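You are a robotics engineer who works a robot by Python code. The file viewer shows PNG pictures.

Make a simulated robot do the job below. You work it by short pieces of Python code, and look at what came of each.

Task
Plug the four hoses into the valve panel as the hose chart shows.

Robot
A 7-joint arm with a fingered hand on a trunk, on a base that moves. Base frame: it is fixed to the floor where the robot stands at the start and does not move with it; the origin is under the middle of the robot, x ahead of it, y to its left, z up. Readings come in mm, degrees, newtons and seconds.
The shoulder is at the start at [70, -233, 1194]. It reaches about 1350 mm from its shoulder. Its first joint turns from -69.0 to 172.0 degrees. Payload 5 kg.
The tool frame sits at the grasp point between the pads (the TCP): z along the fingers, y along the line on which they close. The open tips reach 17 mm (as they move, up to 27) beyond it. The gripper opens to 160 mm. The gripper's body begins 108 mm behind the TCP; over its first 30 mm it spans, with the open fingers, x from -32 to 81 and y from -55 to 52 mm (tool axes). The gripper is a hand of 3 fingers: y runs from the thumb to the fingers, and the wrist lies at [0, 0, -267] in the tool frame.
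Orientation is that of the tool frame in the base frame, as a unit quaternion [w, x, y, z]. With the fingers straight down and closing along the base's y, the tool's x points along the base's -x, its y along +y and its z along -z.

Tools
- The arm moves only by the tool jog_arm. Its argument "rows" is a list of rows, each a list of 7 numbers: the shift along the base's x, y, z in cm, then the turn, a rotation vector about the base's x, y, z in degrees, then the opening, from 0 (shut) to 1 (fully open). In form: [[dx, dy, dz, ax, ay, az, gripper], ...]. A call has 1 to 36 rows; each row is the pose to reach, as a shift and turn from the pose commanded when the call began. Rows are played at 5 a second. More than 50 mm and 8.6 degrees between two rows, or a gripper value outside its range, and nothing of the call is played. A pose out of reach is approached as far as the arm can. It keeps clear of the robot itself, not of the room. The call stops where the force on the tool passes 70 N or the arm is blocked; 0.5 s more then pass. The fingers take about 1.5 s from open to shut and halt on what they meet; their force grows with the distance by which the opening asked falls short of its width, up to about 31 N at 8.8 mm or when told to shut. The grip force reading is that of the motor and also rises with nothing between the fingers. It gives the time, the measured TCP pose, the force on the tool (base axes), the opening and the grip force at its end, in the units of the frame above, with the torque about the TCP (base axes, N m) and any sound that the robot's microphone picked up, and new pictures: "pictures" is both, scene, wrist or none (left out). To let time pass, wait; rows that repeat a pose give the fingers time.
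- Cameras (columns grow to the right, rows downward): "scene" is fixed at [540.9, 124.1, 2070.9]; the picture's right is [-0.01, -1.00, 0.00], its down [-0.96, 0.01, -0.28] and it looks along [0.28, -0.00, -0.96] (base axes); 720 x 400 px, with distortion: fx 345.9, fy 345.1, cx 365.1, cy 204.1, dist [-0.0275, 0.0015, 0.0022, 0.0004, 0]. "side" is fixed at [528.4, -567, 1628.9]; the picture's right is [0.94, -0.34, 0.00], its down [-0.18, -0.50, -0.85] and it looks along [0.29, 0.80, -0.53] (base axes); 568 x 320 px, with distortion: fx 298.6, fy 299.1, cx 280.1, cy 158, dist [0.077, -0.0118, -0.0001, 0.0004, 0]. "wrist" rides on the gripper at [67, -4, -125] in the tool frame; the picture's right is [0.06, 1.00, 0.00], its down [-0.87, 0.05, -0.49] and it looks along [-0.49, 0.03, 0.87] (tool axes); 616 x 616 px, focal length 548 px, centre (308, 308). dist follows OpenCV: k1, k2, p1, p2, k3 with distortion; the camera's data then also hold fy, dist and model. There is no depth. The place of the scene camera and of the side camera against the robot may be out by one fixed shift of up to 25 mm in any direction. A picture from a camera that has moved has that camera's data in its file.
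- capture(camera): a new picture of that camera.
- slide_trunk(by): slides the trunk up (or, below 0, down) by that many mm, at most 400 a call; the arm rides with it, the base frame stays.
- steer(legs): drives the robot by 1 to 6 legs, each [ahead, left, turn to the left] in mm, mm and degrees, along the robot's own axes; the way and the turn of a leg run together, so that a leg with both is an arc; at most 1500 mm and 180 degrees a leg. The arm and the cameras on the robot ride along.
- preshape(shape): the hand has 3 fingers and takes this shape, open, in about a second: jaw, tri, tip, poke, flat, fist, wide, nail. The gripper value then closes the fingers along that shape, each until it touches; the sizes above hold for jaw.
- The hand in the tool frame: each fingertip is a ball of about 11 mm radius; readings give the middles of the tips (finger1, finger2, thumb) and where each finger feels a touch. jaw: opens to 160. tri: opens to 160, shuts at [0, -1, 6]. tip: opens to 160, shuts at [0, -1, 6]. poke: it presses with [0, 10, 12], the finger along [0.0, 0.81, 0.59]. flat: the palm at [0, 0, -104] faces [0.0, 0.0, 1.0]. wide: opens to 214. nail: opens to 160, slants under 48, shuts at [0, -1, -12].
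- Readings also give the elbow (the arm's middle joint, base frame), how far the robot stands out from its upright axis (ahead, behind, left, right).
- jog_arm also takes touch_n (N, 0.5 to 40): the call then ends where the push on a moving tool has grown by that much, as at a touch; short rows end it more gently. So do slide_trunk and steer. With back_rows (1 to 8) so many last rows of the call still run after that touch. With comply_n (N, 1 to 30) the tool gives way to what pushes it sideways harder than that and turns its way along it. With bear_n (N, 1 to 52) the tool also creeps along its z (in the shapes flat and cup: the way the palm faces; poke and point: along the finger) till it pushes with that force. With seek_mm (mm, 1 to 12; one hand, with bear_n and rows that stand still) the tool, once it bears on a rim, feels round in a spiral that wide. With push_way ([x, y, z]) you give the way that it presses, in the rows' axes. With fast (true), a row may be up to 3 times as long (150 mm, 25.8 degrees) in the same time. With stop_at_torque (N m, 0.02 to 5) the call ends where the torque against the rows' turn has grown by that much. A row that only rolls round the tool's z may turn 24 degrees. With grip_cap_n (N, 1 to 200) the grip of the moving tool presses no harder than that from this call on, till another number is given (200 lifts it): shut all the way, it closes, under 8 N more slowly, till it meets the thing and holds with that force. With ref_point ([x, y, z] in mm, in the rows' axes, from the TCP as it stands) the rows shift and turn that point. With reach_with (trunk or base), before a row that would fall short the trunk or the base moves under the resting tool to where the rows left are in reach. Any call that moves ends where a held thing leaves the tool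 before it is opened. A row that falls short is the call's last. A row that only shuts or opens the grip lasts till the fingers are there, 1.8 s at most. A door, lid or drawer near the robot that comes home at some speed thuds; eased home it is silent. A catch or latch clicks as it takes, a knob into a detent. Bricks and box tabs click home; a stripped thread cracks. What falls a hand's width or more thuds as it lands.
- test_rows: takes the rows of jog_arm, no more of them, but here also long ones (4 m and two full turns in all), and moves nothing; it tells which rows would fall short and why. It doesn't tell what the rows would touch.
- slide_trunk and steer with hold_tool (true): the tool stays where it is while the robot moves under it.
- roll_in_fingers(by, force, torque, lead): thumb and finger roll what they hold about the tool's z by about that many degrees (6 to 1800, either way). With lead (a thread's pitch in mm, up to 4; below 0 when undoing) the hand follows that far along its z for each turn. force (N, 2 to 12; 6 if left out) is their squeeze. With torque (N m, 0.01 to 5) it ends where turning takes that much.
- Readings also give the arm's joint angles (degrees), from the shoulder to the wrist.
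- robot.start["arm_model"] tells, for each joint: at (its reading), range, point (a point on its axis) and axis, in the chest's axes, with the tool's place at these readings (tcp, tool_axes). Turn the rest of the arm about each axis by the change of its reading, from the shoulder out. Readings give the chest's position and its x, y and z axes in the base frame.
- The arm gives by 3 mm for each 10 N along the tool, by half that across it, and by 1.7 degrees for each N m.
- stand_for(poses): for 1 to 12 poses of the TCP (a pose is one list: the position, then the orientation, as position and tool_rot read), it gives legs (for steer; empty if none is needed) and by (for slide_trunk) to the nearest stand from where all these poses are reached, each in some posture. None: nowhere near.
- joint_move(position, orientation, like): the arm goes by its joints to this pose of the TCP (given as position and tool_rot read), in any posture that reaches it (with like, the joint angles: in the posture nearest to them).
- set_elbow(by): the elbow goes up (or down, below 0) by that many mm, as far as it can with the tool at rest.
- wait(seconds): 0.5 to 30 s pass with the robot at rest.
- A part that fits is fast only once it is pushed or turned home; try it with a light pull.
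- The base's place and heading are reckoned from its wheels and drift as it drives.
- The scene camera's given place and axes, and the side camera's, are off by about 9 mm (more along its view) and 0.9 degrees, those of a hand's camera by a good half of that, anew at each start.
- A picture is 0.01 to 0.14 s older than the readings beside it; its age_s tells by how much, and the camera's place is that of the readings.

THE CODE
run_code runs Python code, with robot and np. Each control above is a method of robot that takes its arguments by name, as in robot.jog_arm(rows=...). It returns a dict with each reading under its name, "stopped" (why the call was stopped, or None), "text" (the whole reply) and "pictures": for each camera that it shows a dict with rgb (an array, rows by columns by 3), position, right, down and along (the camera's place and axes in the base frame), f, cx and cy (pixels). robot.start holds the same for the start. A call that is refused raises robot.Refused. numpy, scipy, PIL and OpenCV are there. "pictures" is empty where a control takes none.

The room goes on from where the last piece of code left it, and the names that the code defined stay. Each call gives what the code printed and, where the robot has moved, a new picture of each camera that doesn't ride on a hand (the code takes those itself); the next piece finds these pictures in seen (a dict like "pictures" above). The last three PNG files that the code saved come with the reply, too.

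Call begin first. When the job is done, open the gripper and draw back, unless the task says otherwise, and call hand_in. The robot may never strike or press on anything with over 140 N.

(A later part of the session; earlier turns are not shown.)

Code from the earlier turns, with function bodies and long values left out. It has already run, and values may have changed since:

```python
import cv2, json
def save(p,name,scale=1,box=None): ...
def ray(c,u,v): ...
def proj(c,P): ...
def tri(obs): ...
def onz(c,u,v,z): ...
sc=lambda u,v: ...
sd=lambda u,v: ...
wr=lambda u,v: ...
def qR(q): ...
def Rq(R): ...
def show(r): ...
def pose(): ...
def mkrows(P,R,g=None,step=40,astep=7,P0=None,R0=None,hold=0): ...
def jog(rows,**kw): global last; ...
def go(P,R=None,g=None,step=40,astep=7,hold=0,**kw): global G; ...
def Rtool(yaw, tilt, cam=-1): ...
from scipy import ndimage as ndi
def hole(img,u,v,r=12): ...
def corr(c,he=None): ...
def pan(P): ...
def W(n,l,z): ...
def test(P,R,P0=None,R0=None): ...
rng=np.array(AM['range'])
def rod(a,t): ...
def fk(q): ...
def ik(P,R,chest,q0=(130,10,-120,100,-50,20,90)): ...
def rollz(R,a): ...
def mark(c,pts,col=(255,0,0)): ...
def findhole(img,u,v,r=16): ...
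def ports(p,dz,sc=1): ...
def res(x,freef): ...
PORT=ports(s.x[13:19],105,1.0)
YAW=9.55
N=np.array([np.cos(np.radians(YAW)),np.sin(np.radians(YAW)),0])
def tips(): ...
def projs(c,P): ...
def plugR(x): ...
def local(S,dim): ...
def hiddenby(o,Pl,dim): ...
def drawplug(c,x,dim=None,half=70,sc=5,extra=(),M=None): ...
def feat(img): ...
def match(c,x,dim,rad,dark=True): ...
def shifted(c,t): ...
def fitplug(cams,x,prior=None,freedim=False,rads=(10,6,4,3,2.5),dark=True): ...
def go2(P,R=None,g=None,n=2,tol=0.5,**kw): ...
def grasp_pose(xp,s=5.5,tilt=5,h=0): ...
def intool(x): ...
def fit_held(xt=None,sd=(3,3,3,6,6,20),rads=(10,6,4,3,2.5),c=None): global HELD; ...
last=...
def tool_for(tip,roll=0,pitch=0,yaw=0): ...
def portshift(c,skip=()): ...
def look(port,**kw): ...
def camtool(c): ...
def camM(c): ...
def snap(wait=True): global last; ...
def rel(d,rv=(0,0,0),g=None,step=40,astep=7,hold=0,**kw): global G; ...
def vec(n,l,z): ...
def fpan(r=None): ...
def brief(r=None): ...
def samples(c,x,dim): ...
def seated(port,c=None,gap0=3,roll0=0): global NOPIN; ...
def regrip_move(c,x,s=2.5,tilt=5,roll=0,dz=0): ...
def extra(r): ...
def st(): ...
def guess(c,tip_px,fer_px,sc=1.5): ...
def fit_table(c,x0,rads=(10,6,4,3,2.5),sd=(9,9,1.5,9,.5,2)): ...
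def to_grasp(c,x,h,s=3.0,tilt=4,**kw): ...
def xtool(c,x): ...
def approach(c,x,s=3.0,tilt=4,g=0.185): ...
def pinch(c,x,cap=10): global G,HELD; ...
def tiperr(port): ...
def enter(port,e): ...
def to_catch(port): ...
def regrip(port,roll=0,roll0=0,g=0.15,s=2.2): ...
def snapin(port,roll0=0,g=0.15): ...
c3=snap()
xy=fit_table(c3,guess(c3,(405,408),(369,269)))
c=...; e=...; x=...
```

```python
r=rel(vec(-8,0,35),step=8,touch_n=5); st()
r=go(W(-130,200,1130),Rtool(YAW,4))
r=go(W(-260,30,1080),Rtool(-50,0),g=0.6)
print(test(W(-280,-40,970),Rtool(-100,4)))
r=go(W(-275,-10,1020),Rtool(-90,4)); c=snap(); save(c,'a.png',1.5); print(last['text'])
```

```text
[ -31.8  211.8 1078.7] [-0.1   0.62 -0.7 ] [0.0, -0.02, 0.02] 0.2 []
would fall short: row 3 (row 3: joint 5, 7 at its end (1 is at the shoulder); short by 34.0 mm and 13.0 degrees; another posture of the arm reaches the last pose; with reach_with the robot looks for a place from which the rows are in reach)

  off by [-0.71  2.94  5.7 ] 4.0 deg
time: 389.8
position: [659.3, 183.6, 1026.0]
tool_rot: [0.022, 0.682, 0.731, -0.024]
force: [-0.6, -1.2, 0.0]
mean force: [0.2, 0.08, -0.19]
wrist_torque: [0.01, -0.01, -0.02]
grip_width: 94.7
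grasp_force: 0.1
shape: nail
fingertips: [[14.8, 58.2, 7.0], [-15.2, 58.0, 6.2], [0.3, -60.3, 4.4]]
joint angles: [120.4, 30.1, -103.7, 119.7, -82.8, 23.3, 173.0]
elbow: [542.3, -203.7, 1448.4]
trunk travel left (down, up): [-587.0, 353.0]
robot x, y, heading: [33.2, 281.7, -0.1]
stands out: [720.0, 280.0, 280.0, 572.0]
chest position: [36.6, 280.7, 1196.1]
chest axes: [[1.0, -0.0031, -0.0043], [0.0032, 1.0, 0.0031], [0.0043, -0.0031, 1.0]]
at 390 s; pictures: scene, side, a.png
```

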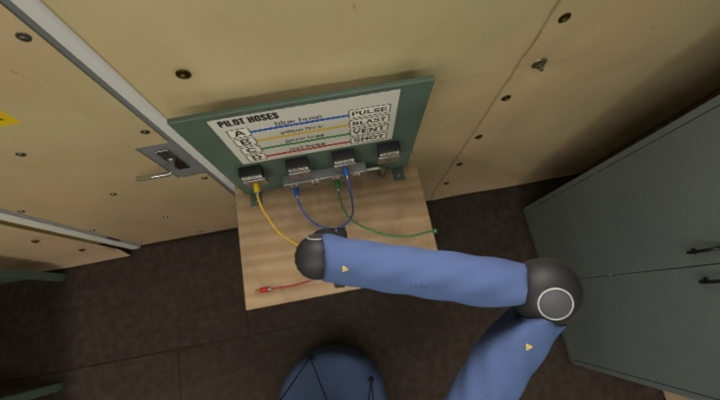

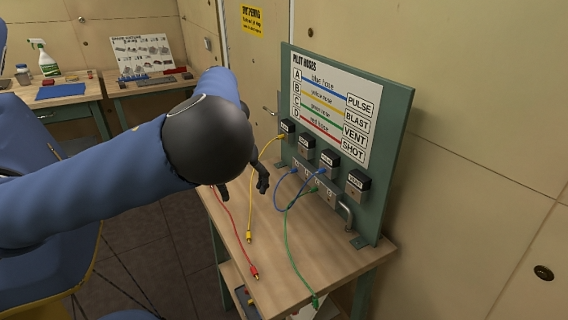

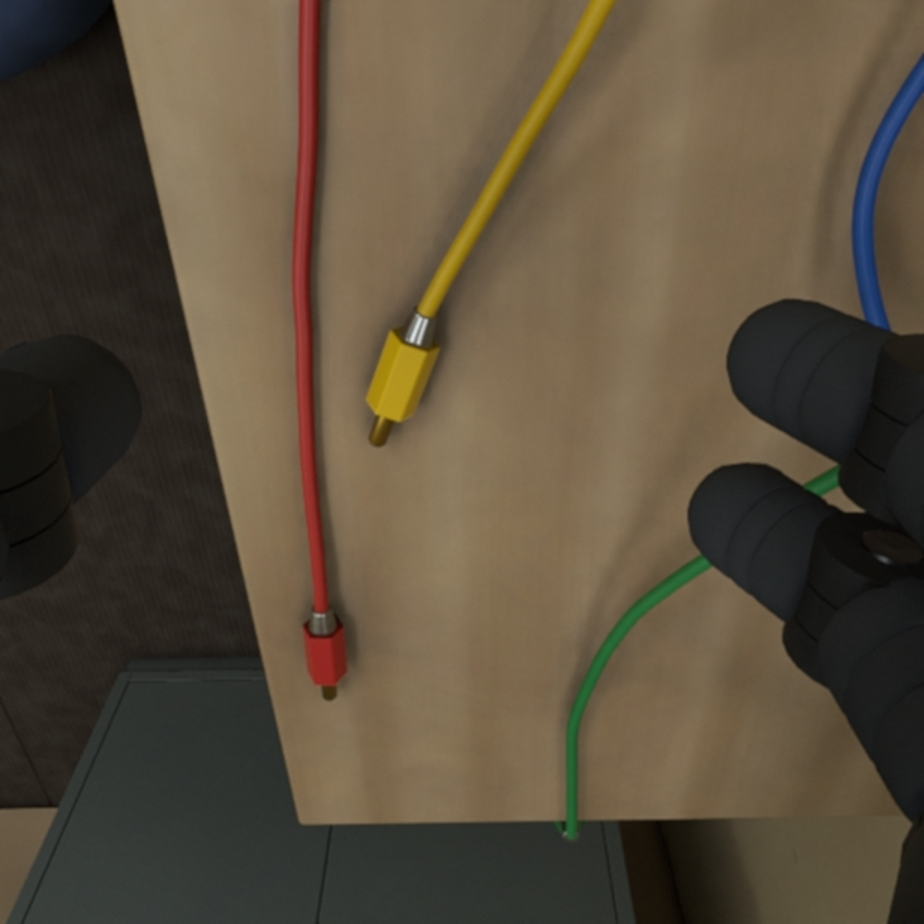

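```python
xy=fit_table(c,guess(c,(377,443),(425,316))); xrr=fit_table(c,guess(c,(329,697),(320,611)))
cc=corr(c)
for uv in [(308,100),(302,280),(304,350),(306,430),(313,530)]: print('red',pan(onz(cc,uv[0]/1.5,uv[1]/1.5,883.5)))
for uv in [(300,823),(125,0),(800,820)]: print('edge',pan(onz(cc,uv[0]/1.5,uv[1]/1.5,880)))
ch=np.array(last['chest position']); 
for yaw in (-80,-90,-103):
    for dz in (-150,0,150,300):
        q,e_,m=ik(xy[:3],Rtool(yaw,4),ch+[0,0,dz],q0=np.clip(last['joint angles'],rng[:,0]+1,rng[:,1]-1)); print(yaw,dz,np.round(q),round(e_,1),round(m),np.round(fk(q)[2][3]+ch))
```

```text
table plug [-286.89  -53.35  886.99] yaw -102.5 [-0.18  0.15] n 60 0.23
table plug [-333.24 -183.88  887.15] yaw -83.2 [0.09 0.41] n 59 0.21
red [-313.51   20.71  883.5 ]
red [-322.43  -33.42  883.5 ]
red [-325.06  -58.38  883.5 ]
red [-328.52  -90.27  883.5 ]
red [-331.74 -136.27  883.5 ]
edge [-364.25 -335.99  880.  ]
edge [-361.26   46.9   880.  ]
edge [ -98.93 -339.68  880.  ]
-80 -150 [ 134.   32. -121.  123.  -69.   27.  165.] 0.1 7 [ 474. -215. 1528.]
-80 0 [ 118.   32. -121.  124.  -69.   11.  167.] 0.1 5 [ 547. -220. 1415.]
-80 150 [ 101.   32. -119.  120.  -69.   -4.  165.] 0.1 7 [ 590. -219. 1279.]
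-80 300 [  84.   32. -116.  110.  -68.  -16.  157.] 0.0 15 [ 593. -218. 1132.]
-90 -150 [ 122.   35. -105.  121.  -84.   24.  172.] 3.5 0 [ 514. -245. 1443.]
-90 0 [ 105.   37. -103.  122.  -84.    9.  172.] 11.0 0 [ 561. -257. 1310.]
-90 150 [  90.   36. -103.  118.  -82.   -7.  172.] 1.0 0 [ 580. -248. 1189.]
-90 300 [  83.   32. -114.  110.  -69.  -15.  167.] 0.1 5 [ 591. -221. 1124.]
-103 -150 [ 123.   35. -109.  116.  -84.   29.  172.] 48.6 0 [ 512. -244. 1448.]
-103 0 [ 103.   39. -102.  117.  -84.   12.  172.] 55.4 0 [ 553. -273. 1295.]
-103 150 [ 84.  39. -95. 114. -84.  -5. 172.] 41.7 0 [ 558. -277. 1145.]
-103 300 [ 67.  36. -91. 107. -84. -21. 172.] 11.2 0 [ 541. -251. 1014.]
at 390 s; pictures: none, as the robot has not moved
```

```python
ca=c
r=go(W(-215,20,1010),Rtool(-70,0),g=0.8); cb=snap()
def colmask(img,col):
    f=cv2.GaussianBlur(img.astype(np.float32),(0,0),.8); r_,g_,b_=f[...,0],f[...,1],f[...,2]; s_=f.sum(2)+20
    return dict(yellow=((r_+g_)/2-b_)/s_>0.27,green=(g_-np.maximum(r_,b_))/s_>0.11,red=(r_-np.maximum(g_,b_))/s_>0.26,blue=(b_-np.maximum(r_,g_))/s_>0.12)[col]
def ridge(c,col): return ndi.distance_transform_edt(colmask(c['rgb'],col))
def hose3d(c1,c2,col,px,zr=(875,1070)):
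    D1=ridge(c1,col); D2=ridge(c2,col); out=[]; k1,k2=corr(c1),corr(c2)
    for u,v in px:
        u0,v0=int(u),int(v); w_=D1[max(0,v0-7):v0+8,max(0,u0-7):u0+8]; yy,xx=np.nonzero(w_>w_.max()*.6)
        u,v=max(0,u0-7)+np.average(xx,weights=w_[yy,xx]),max(0,v0-7)+np.average(yy,weights=w_[yy,xx])
        o,d=ray(k1,u,v); zs=np.arange(*zr,.25); P=o+d*((zs-o[2])/d[2])[:,None]; Q=projs(k2,P)
        val=ndi.map_coordinates(D2,[Q[:,1],Q[:,0]],order=1,cval=0)
        if val.max()<1.5: print('none',u,v); continue
        lab,n=ndi.label(val>val.max()*.4); k=lab==lab[val.argmax()]
        p=np.average(P[k],axis=0,weights=val[k]); out.append(p); print(pan(p),'span',round(np.ptp(zs[k]),1))
    return np.array(out)
H=hose3d(ca,cb,'yellow',[(np.array(p)/1.5) for p in [(440,285),(462,245),(490,197),(520,145),(550,95),(585,30)]],zr=(875,980))
save(cb,'a.png',1.5)
```

```text
[-277.83  -35.51  885.08] span 23.0
[-270.11  -21.87  886.66] span 26.0
[-261.33   -6.83  888.08] span 28.5
[-252.68    8.48  890.02] span 30.5
[-244.71   22.02  892.89] span 34.2
[-236.04   38.28  898.06] span 27.8
at 391 s; pictures: scene, side, a.png
```

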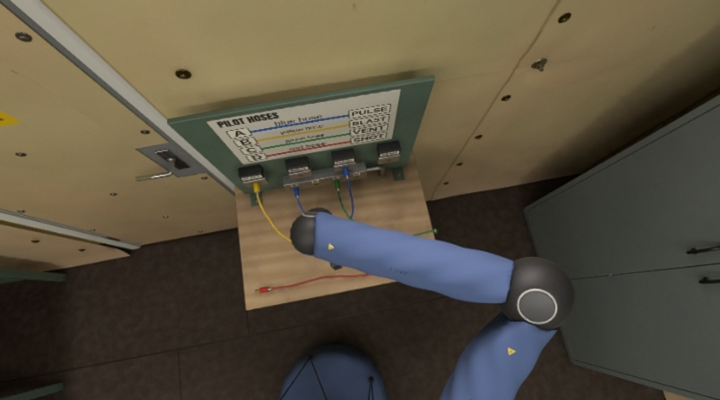

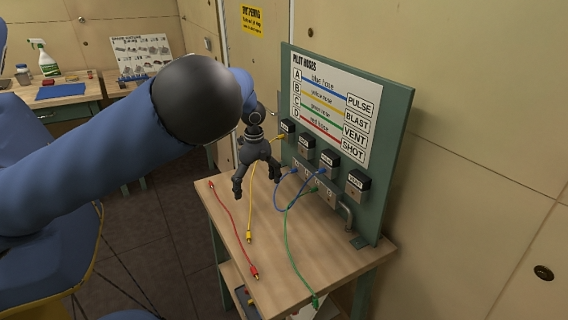

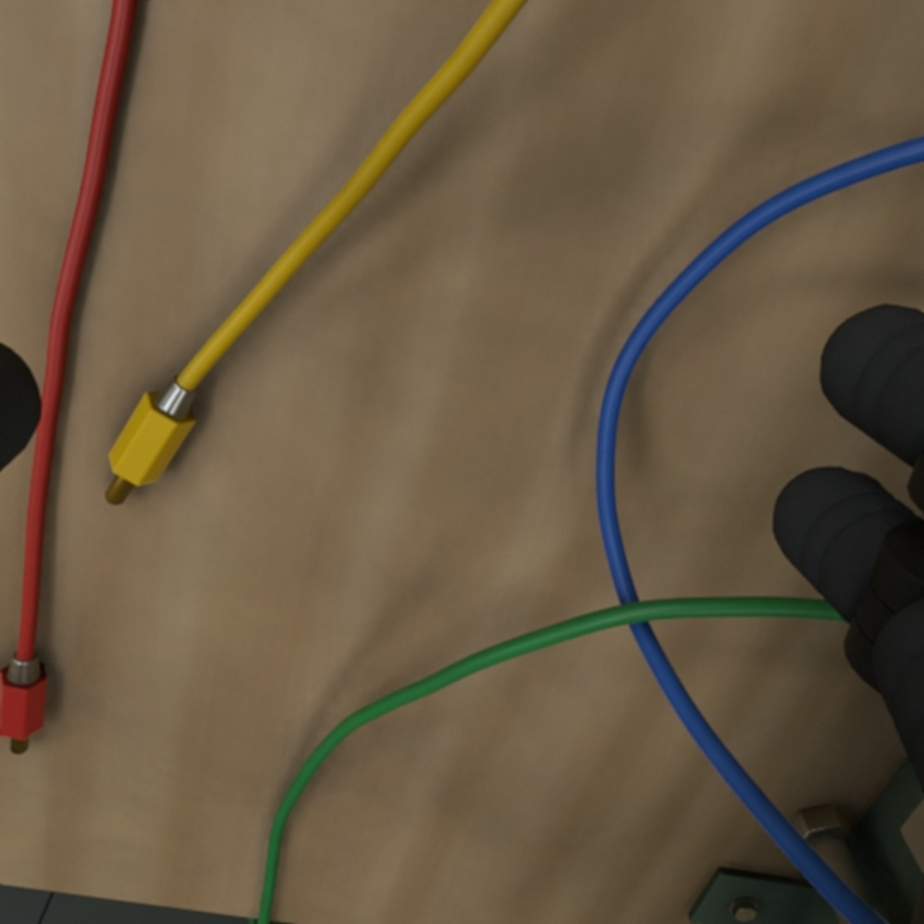

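```python
R=Rtool(-82,0); Ph=W(-257,1,882.5)-R.apply([0,-1,0])
r=go(Ph+[0,0,60],R,g=0.18); 
r=go(Ph+[0,0,14],R,step=10,hold=1); c=snap(); im0=mark(c,H)
r=rel(Ph-c['P'],step=2,touch_n=2.5,hold=1); st(); print(last['joint angles'])
c=snap(); im1=mark(c,H)
r=rel([0,0,0],g=0,hold=4,grip_cap_n=5); brief()
c=snap(); save(np.hstack([im0,im1,c['rgb']]),'a.png')
```

```text
[-255.6    1.3  883.2] [-0.18  0.13 -0.8 ] [0.01, 0.0, 0.01] 0.0 []
[116.5, 27.9, -118.5, 120.0, -65.3, 12.5, 170.9]
pos [-255.6    1.3  883.3] Fnlz [ 0.09 -0.09  0.12] w 0.0 gf 4.7 touch None []
at 400 s; pictures: scene, side, a.png
```

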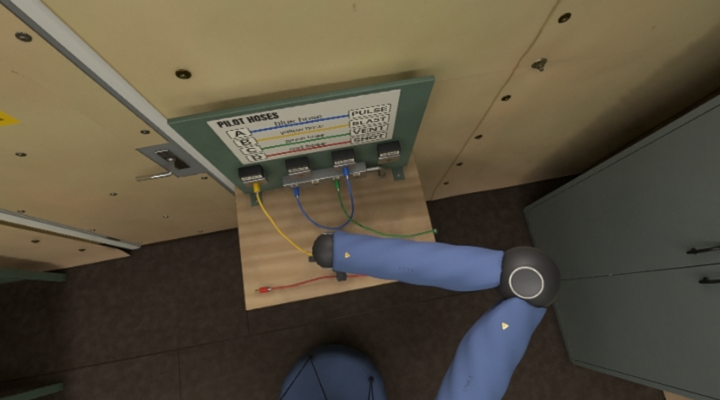

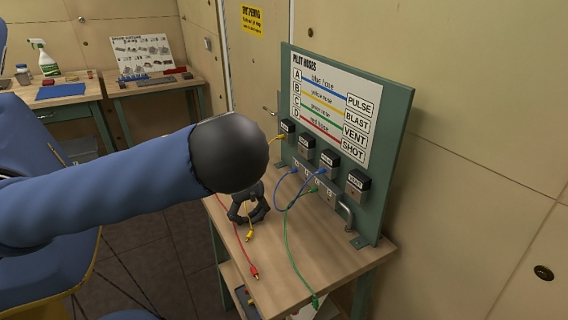

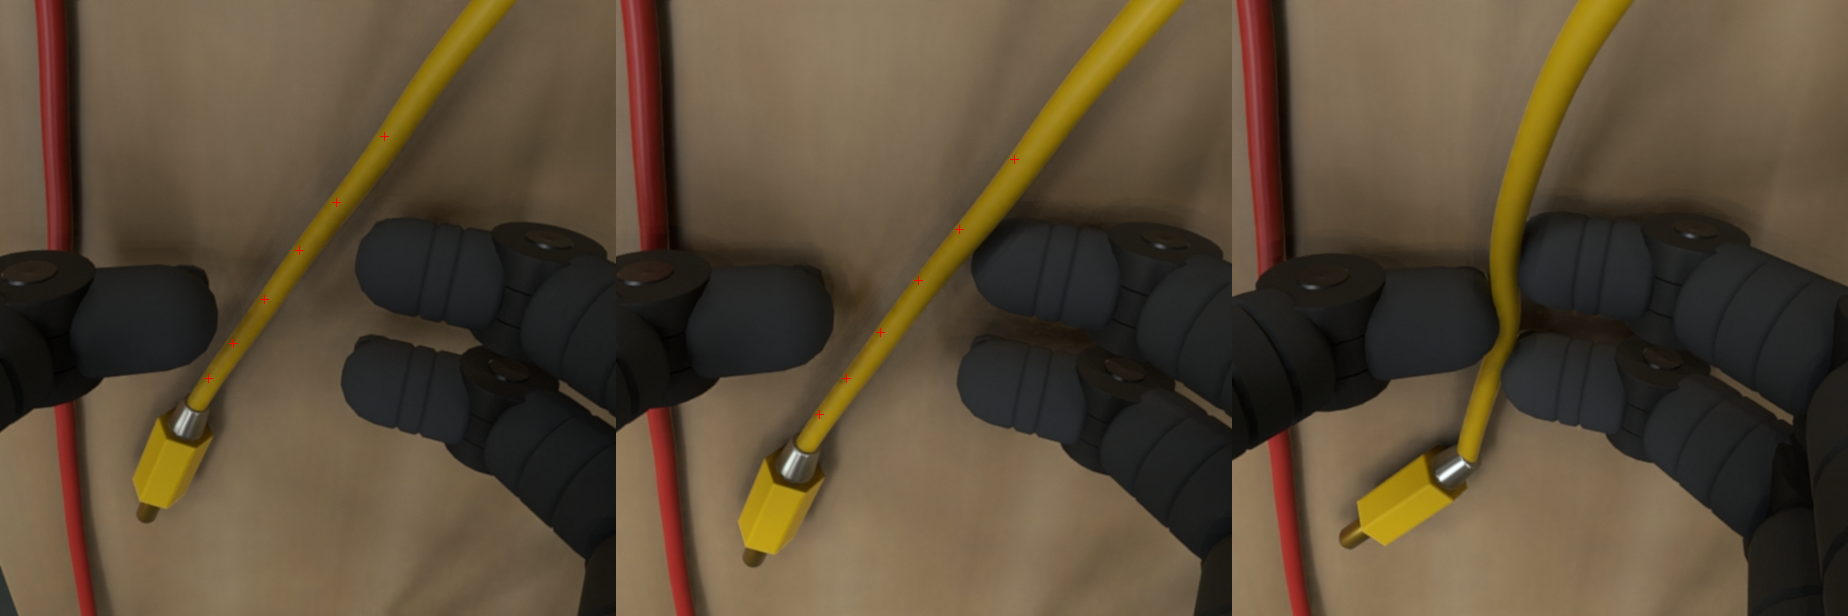

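```python
r=rel([0,0,0],g=0,hold=2,grip_cap_n=8)
r=rel([0,0,50],step=8); brief(); c=snap(); im0=c['rgb']
r=go(W(-248,-15,935),Rtool(-62,0),step=8,astep=4); c=snap(); im1=c['rgb']
r=go(W(-255,12,900),Rtool(-62,0),step=5)
r=go(W(-260,32,886),Rtool(-62,0),step=4); c=snap(); im2=c['rgb']; brief()
save(np.hstack([im0,im1,im2]),'a.png')
```

```text
pos [-256.2    1.5  933.9] Fnlz [-0.23 -0.16  0.3 ] w 0.0 gf 7.7 touch None []
pos [-258.9   32.5  886.8] Fnlz [0.25 0.15 0.28] w 0.0 gf 7.4 touch None []
at 410 s; pictures: scene, side, a.png
```

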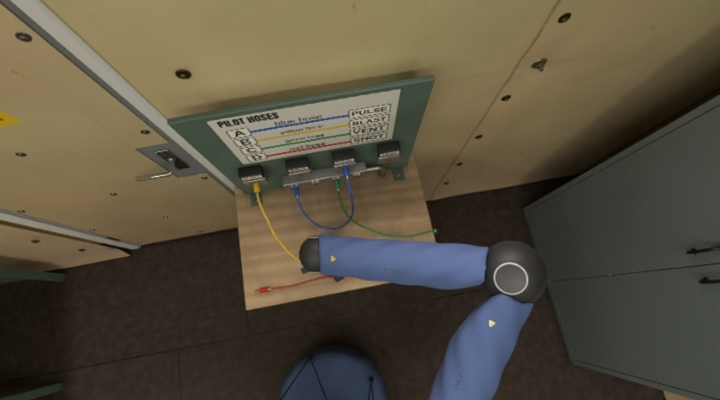

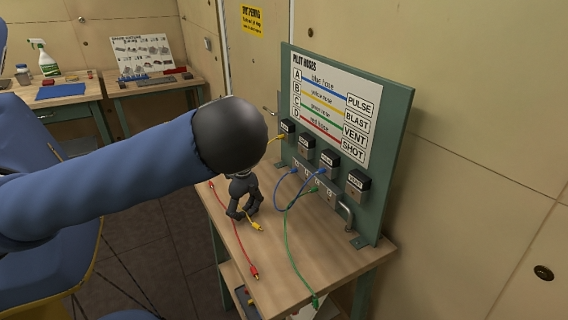

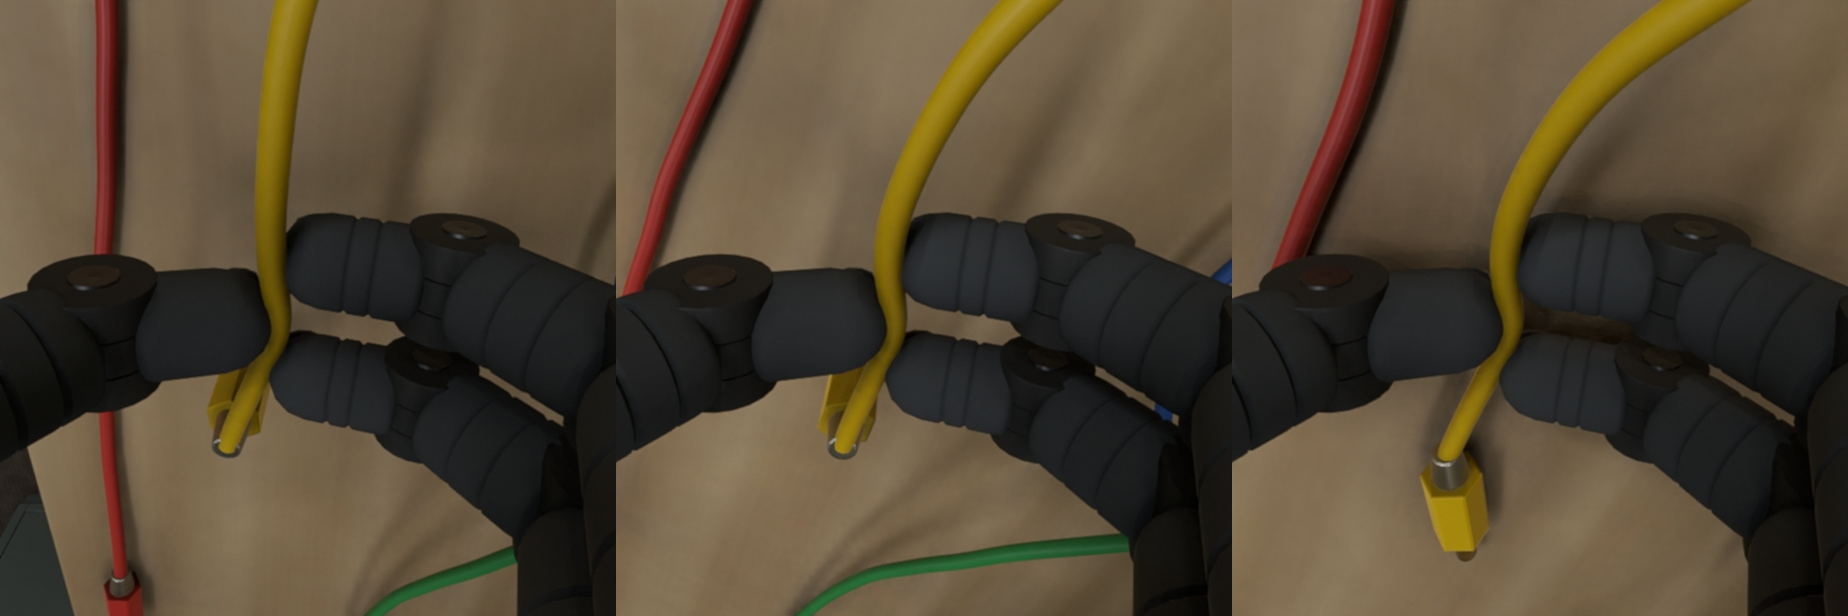

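```python
r=rel([0,0,-3],step=1.5,touch_n=2.5)
r=rel([0,0,0],g=0.185,hold=3)
r=rel([0,0,70],step=10); c=snap(); save(c,'a.png',1.5)
```

```text
at 415 s; pictures: scene, side, a.png
```

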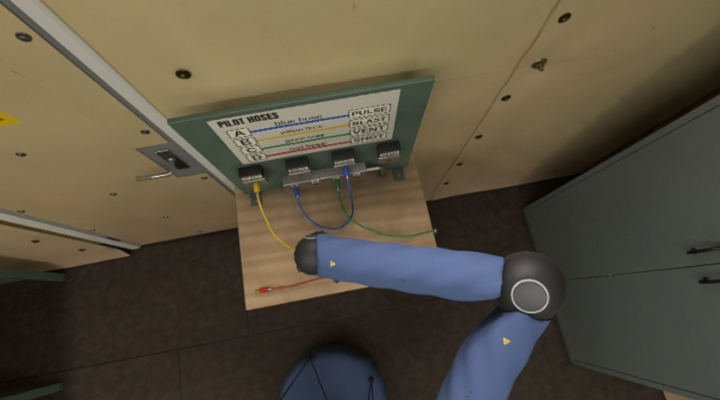

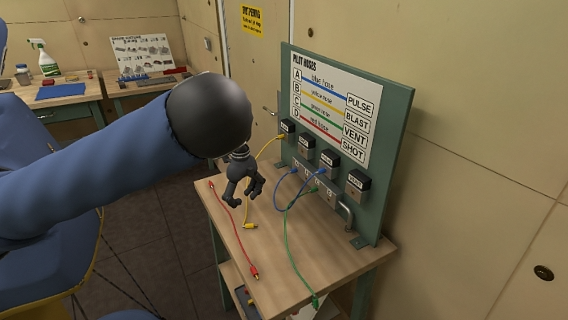

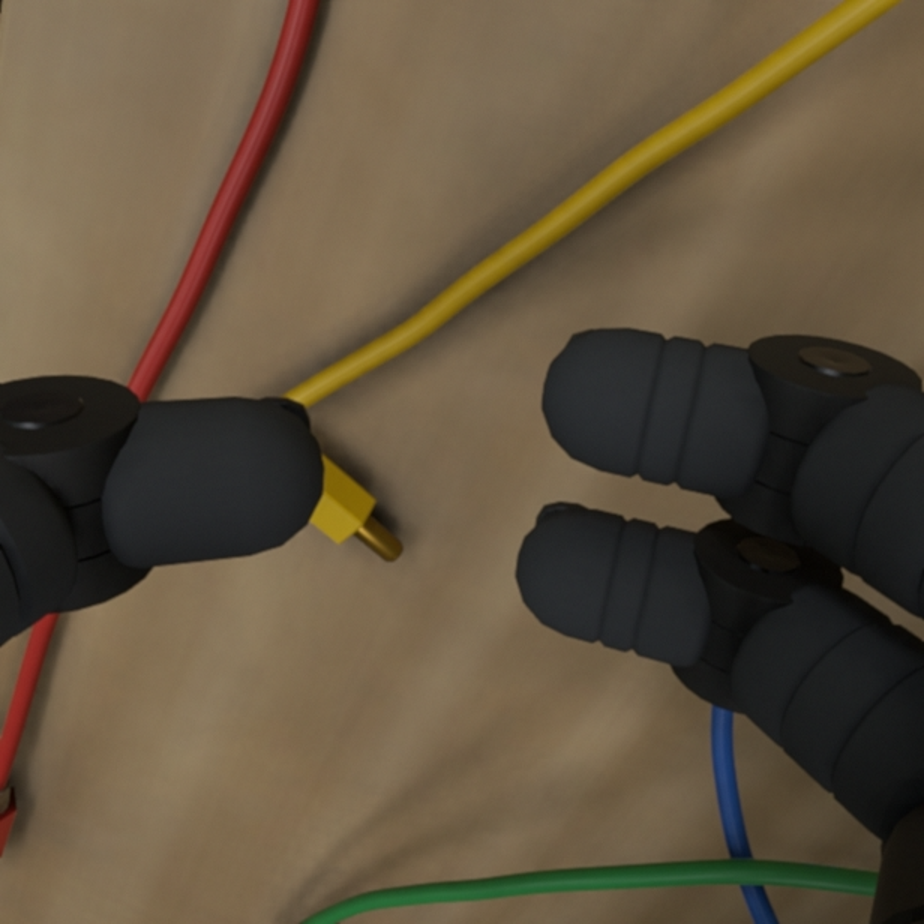

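```python
r=go(W(-290,-20,975),Rtool(-20,4),g=0.45); c=snap(); save(c,'a.png',1.5)
```

```text
at 417 s; pictures: scene, side, a.png
```

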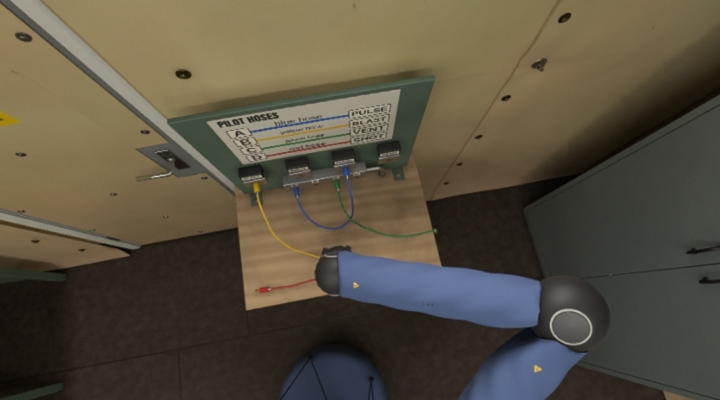

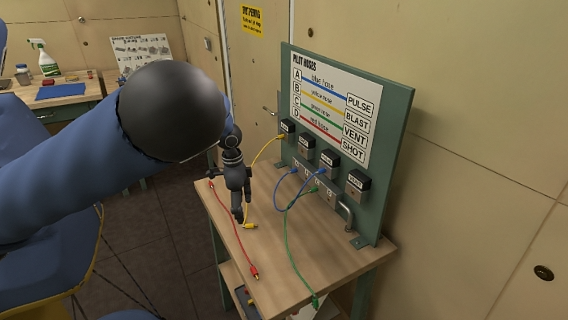

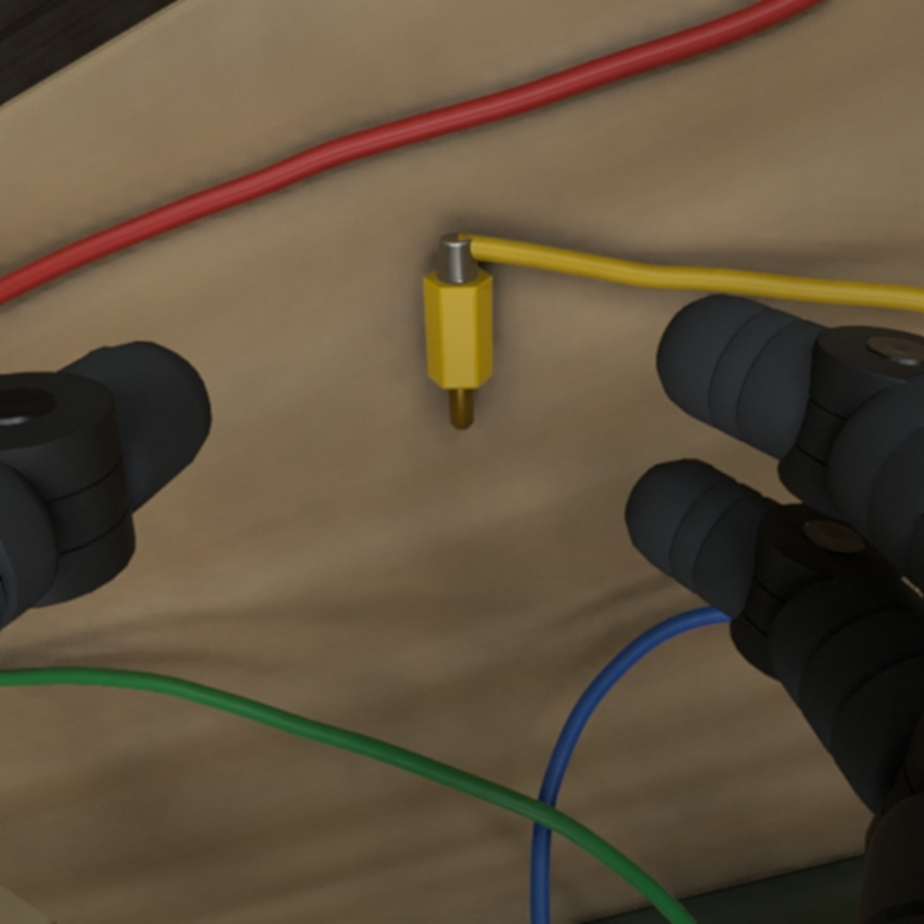

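```python
xy=fit_table(c,guess(c,(462,428),(455,236))); cc=corr(c)
Hs=np.array([onz(cc,u/1.5,v/1.5,z) for u,v,z in [(470,245,886),(560,261,885),(640,275,885.5),(740,283,887),(850,293,889)]])
for p in Hs: print(pan(p))
dh=Hs[1]-Hs[4]; print(np.degrees(np.arctan2(dh[1],dh[0])))
Pm=(Hs[2]+Hs[3])/2; print(pan(Pm),np.linalg.norm(Pm-Hs[0]))
Pm=Hs[3]
R=Rtool(-82,0); Ph=np.array([Pm[0],Pm[1],882.0])-R.apply([0,-1,0])
r=go(Ph+[0,0,60],R,g=0.18); 
r=go(Ph+[0,0,14],R,step=10,hold=1); c=snap(); save(mark(c,Hs),'a.png')
```

```text
table plug [-282.08  -18.46  887.82] yaw -14.5 [ 0.01 -0.17] n 60 0.22
[-287.41  -12.36  886.  ]
[-273.48    6.44  885.  ]
[-261.39   23.65  885.5 ]
[-249.     46.08  887.  ]
[-235.28   70.55  889.  ]
-111.23696572090252
[-255.2    34.87  886.25] 57.16441160606707
at 421 s; pictures: scene, side, a.png
```

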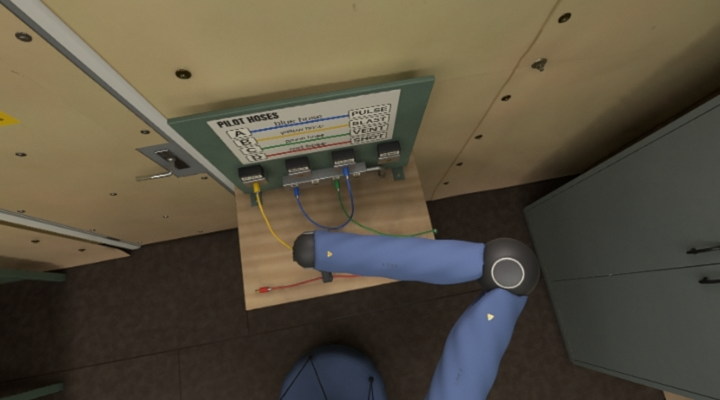

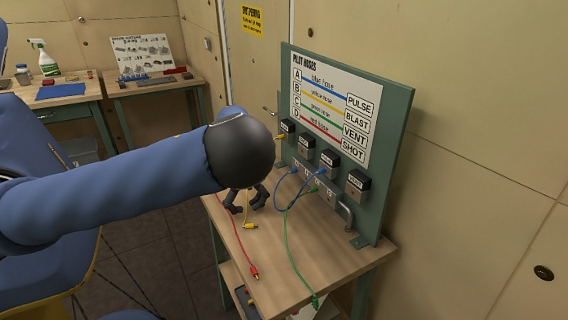

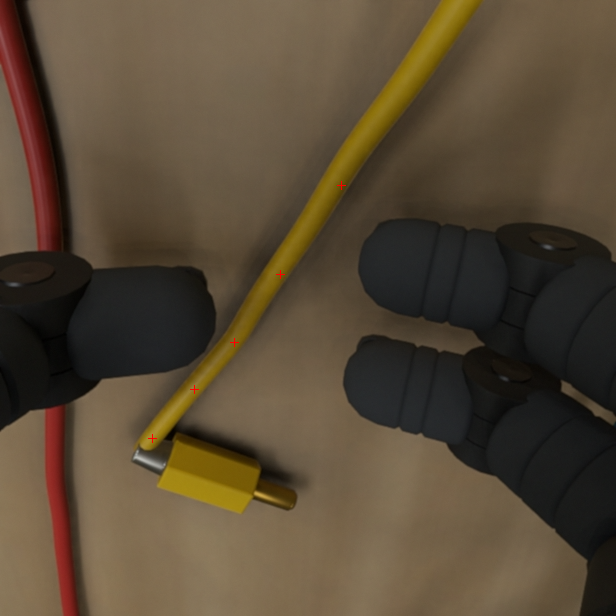

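```python
r=rel(Ph-[0,0,1]-c['P'],step=2,touch_n=2.5,hold=1); st()
r=rel([0,0,0],g=0,hold=4,grip_cap_n=5); r=rel([0,0,0],g=0,hold=2,grip_cap_n=8)
r=rel([0,0,62],step=8); c=snap(); im0=c['rgb']
r=go(W(-236,-27,945),Rtool(-72,0),step=6,astep=4); last=robot.wait(seconds=2); c=snap(); im1=c['rgb']; brief()
r=go(W(-238,-22,932),Rtool(-72,0),step=4)
r=go(W(-243,0,910),Rtool(-72,0),step=3)
r=go(W(-246,10,884),Rtool(-72,0),step=3); c=snap(); im2=c['rgb']; brief()
save(np.hstack([im0,im1,im2]),'a.png')
```

```text
[-247.6   46.9  881.2] [-0.58 -0.41  0.6 ] [0.0, 0.01, 0.01] 0.1 []
pos [-236.2  -26.4  946.7] Fnlz [ 0.28  0.66 -0.19] w 0.0 gf 8.4 touch None []
pos [-246.2   10.5  884.1] Fnlz [2.06 1.41 1.38] w 0.0 gf 8.1 touch None []
at 441 s; pictures: scene, side, a.png
```

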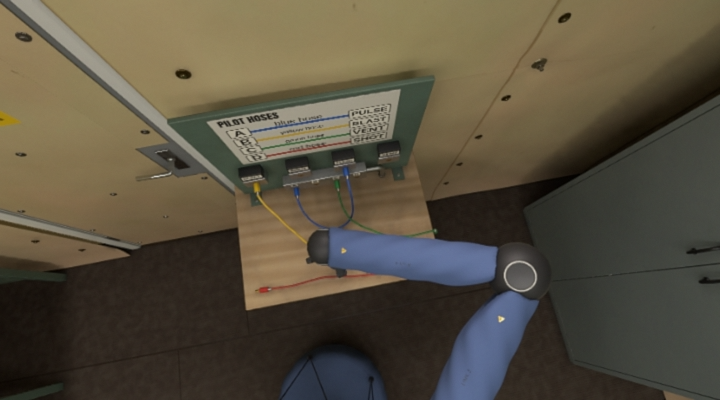

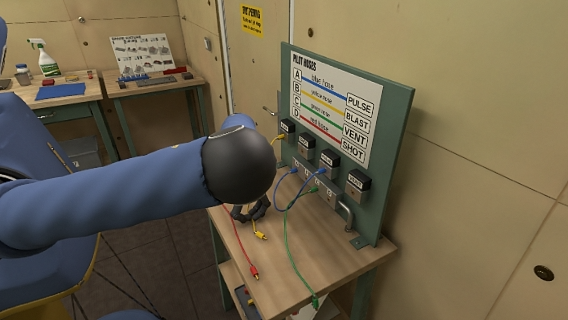

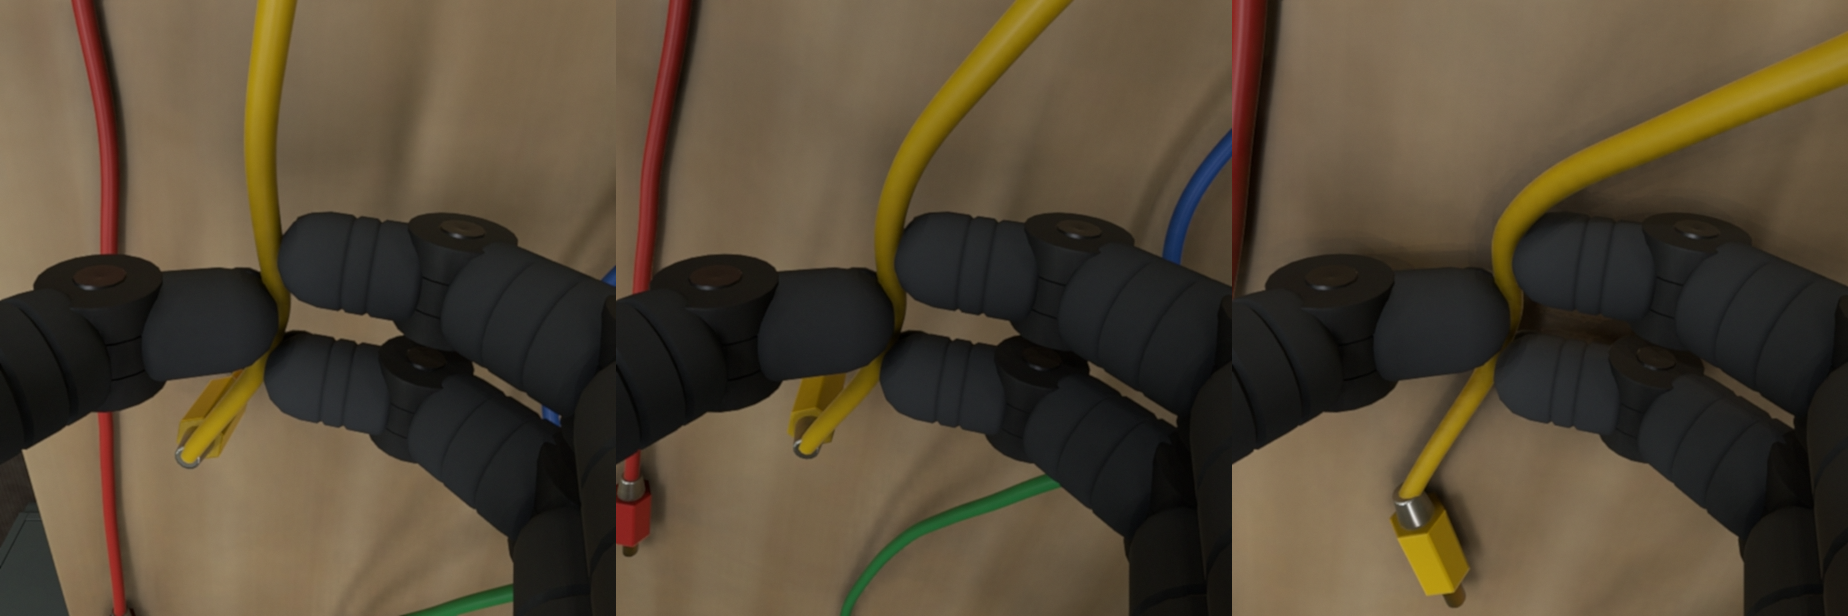

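```python
r=rel(vec(7,7,0),step=2,hold=2); st()
r=rel([0,0,0],g=0.185,hold=3)
r=rel([0,0,60],step=10)
r=go(W(-270,-35,975),Rtool(-60,4),g=0.45); c=snap(); save(c,'a.png',1.5)
```

```text
[-239.1   18.2  884.2] [0.18 0.25 0.14] [0.0, 0.01, -0.03] 7.7 []
at 447 s; pictures: scene, side, a.png
```

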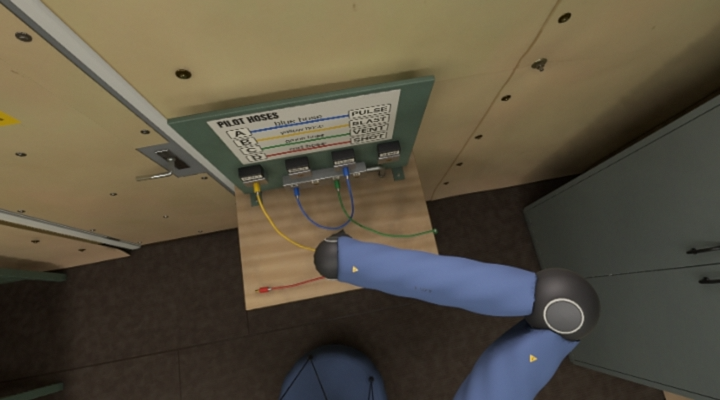

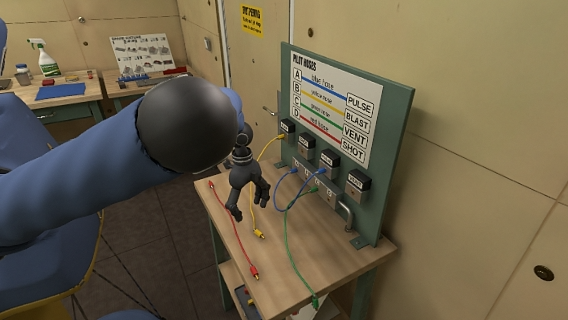

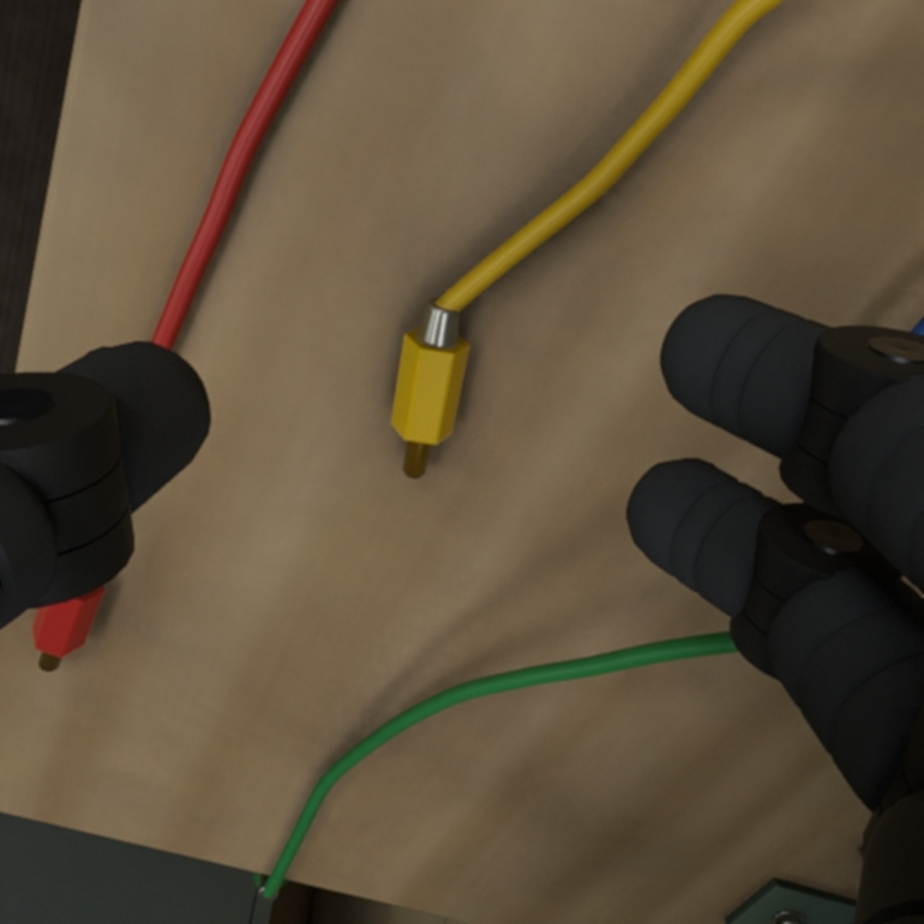

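```python
xy=fit_table(c,guess(c,(413,474),(444,304)))
r=rel([0,0,0],g=0.195,hold=4); c=snap()
c,x=approach(c,xy,s=3.2,g=0.195); save(c,'a.png',1.5)
```

```text
table plug [-260.32  -57.05  887.02] yaw -65.8 [-0.12 -0.31] n 61 0.22
table plug [-260.07  -57.54  886.66] yaw -65.8 [ 0.16 -0.17] n 57 0.24
table plug [-259.82  -56.74  886.98] yaw -65.9 [ 0.32 -0.11] n 56 0.23
STOPPED: stopped in row 5: the force on the tool changed by as much as was asked; the commanded pose now lies on the row's line, as far along as the tool got
[[20.1, 19.3, -1.1], None, None] [-0.28  0.15  1.  ]
table plug [-260.44  -56.68  886.72] yaw -65.9 [ 0.21 -0.32] n 55 0.24
in tool [ 2.94 -1.28 -6.68] [-1.   -0.    0.06]
at 456 s; pictures: scene, side, a.png
```

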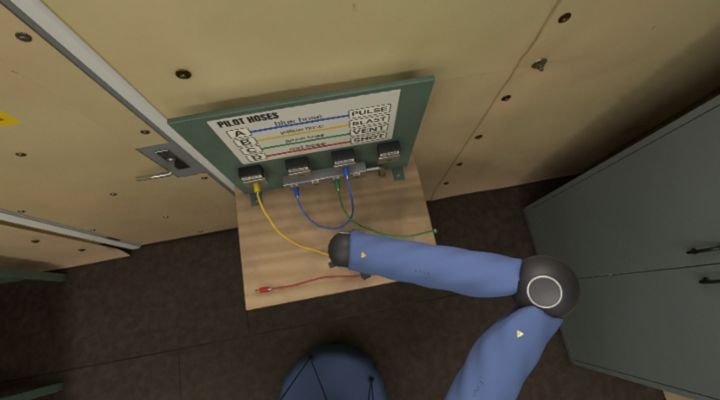

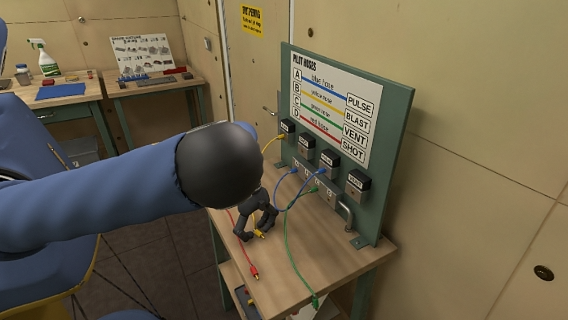

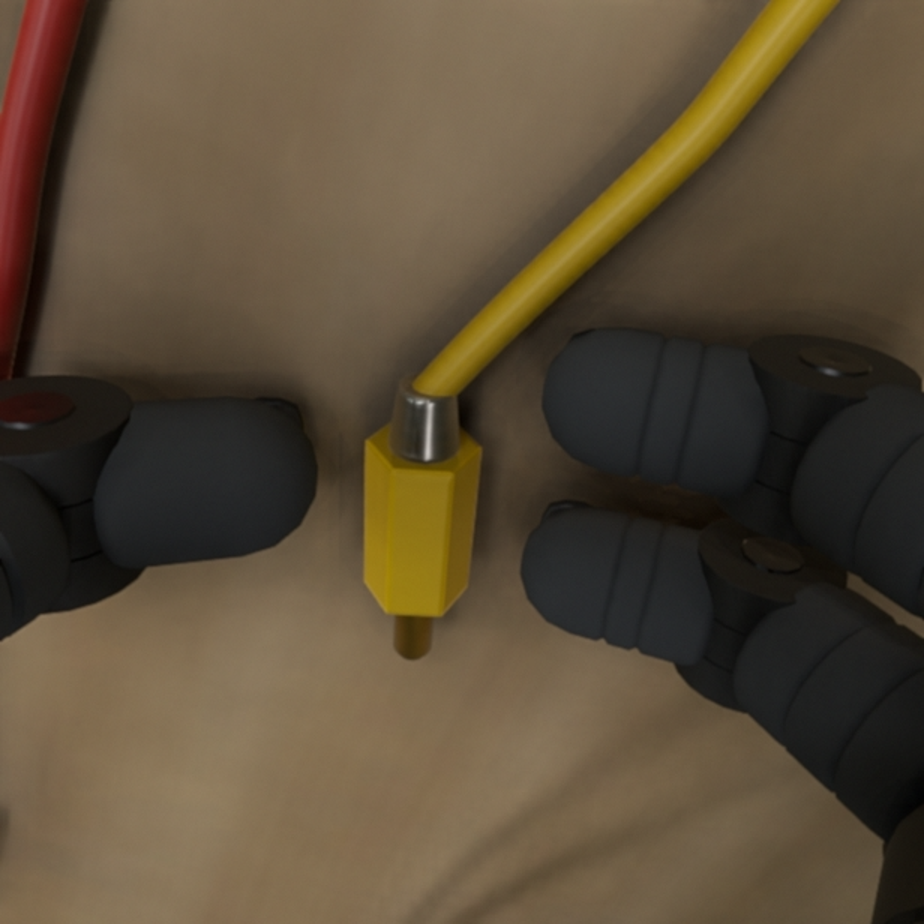

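```python
c,x=pinch(c,x); save(c,'a.png'); save(drawplug(corr(c),x,half=100,sc=4),'b.png')
```

```text
pos [-257.9  -59.7  879.1] Fnlz [-0.3   0.16  2.62] w 7.4 gf 4.9 touch [[13.3, 2.4, -7.1], [-15.9, 8.3, -8.3], [1.8, -12.8, -9.0]] []
pos [-258.3  -60.   904.4] Fnlz [ 0.06  0.16 -0.32] w 3.2 gf 10.0 touch [[13.2, -0.1, -6.8], [-18.1, 6.2, -4.8], [2.2, -9.9, -4.9]] []
plug pan [-262.18  -58.27  908.4 ] yaw -70.7 pitch 1.8 roll 2.7 | tool [ 3.03 -3.52 -4.11] [-1.    0.08  0.04] | n 37 0.2 [0.31 0.58 0.99 0.27 0.69 3.04]
at 462 s; pictures: scene, side, a.png, b.png
```

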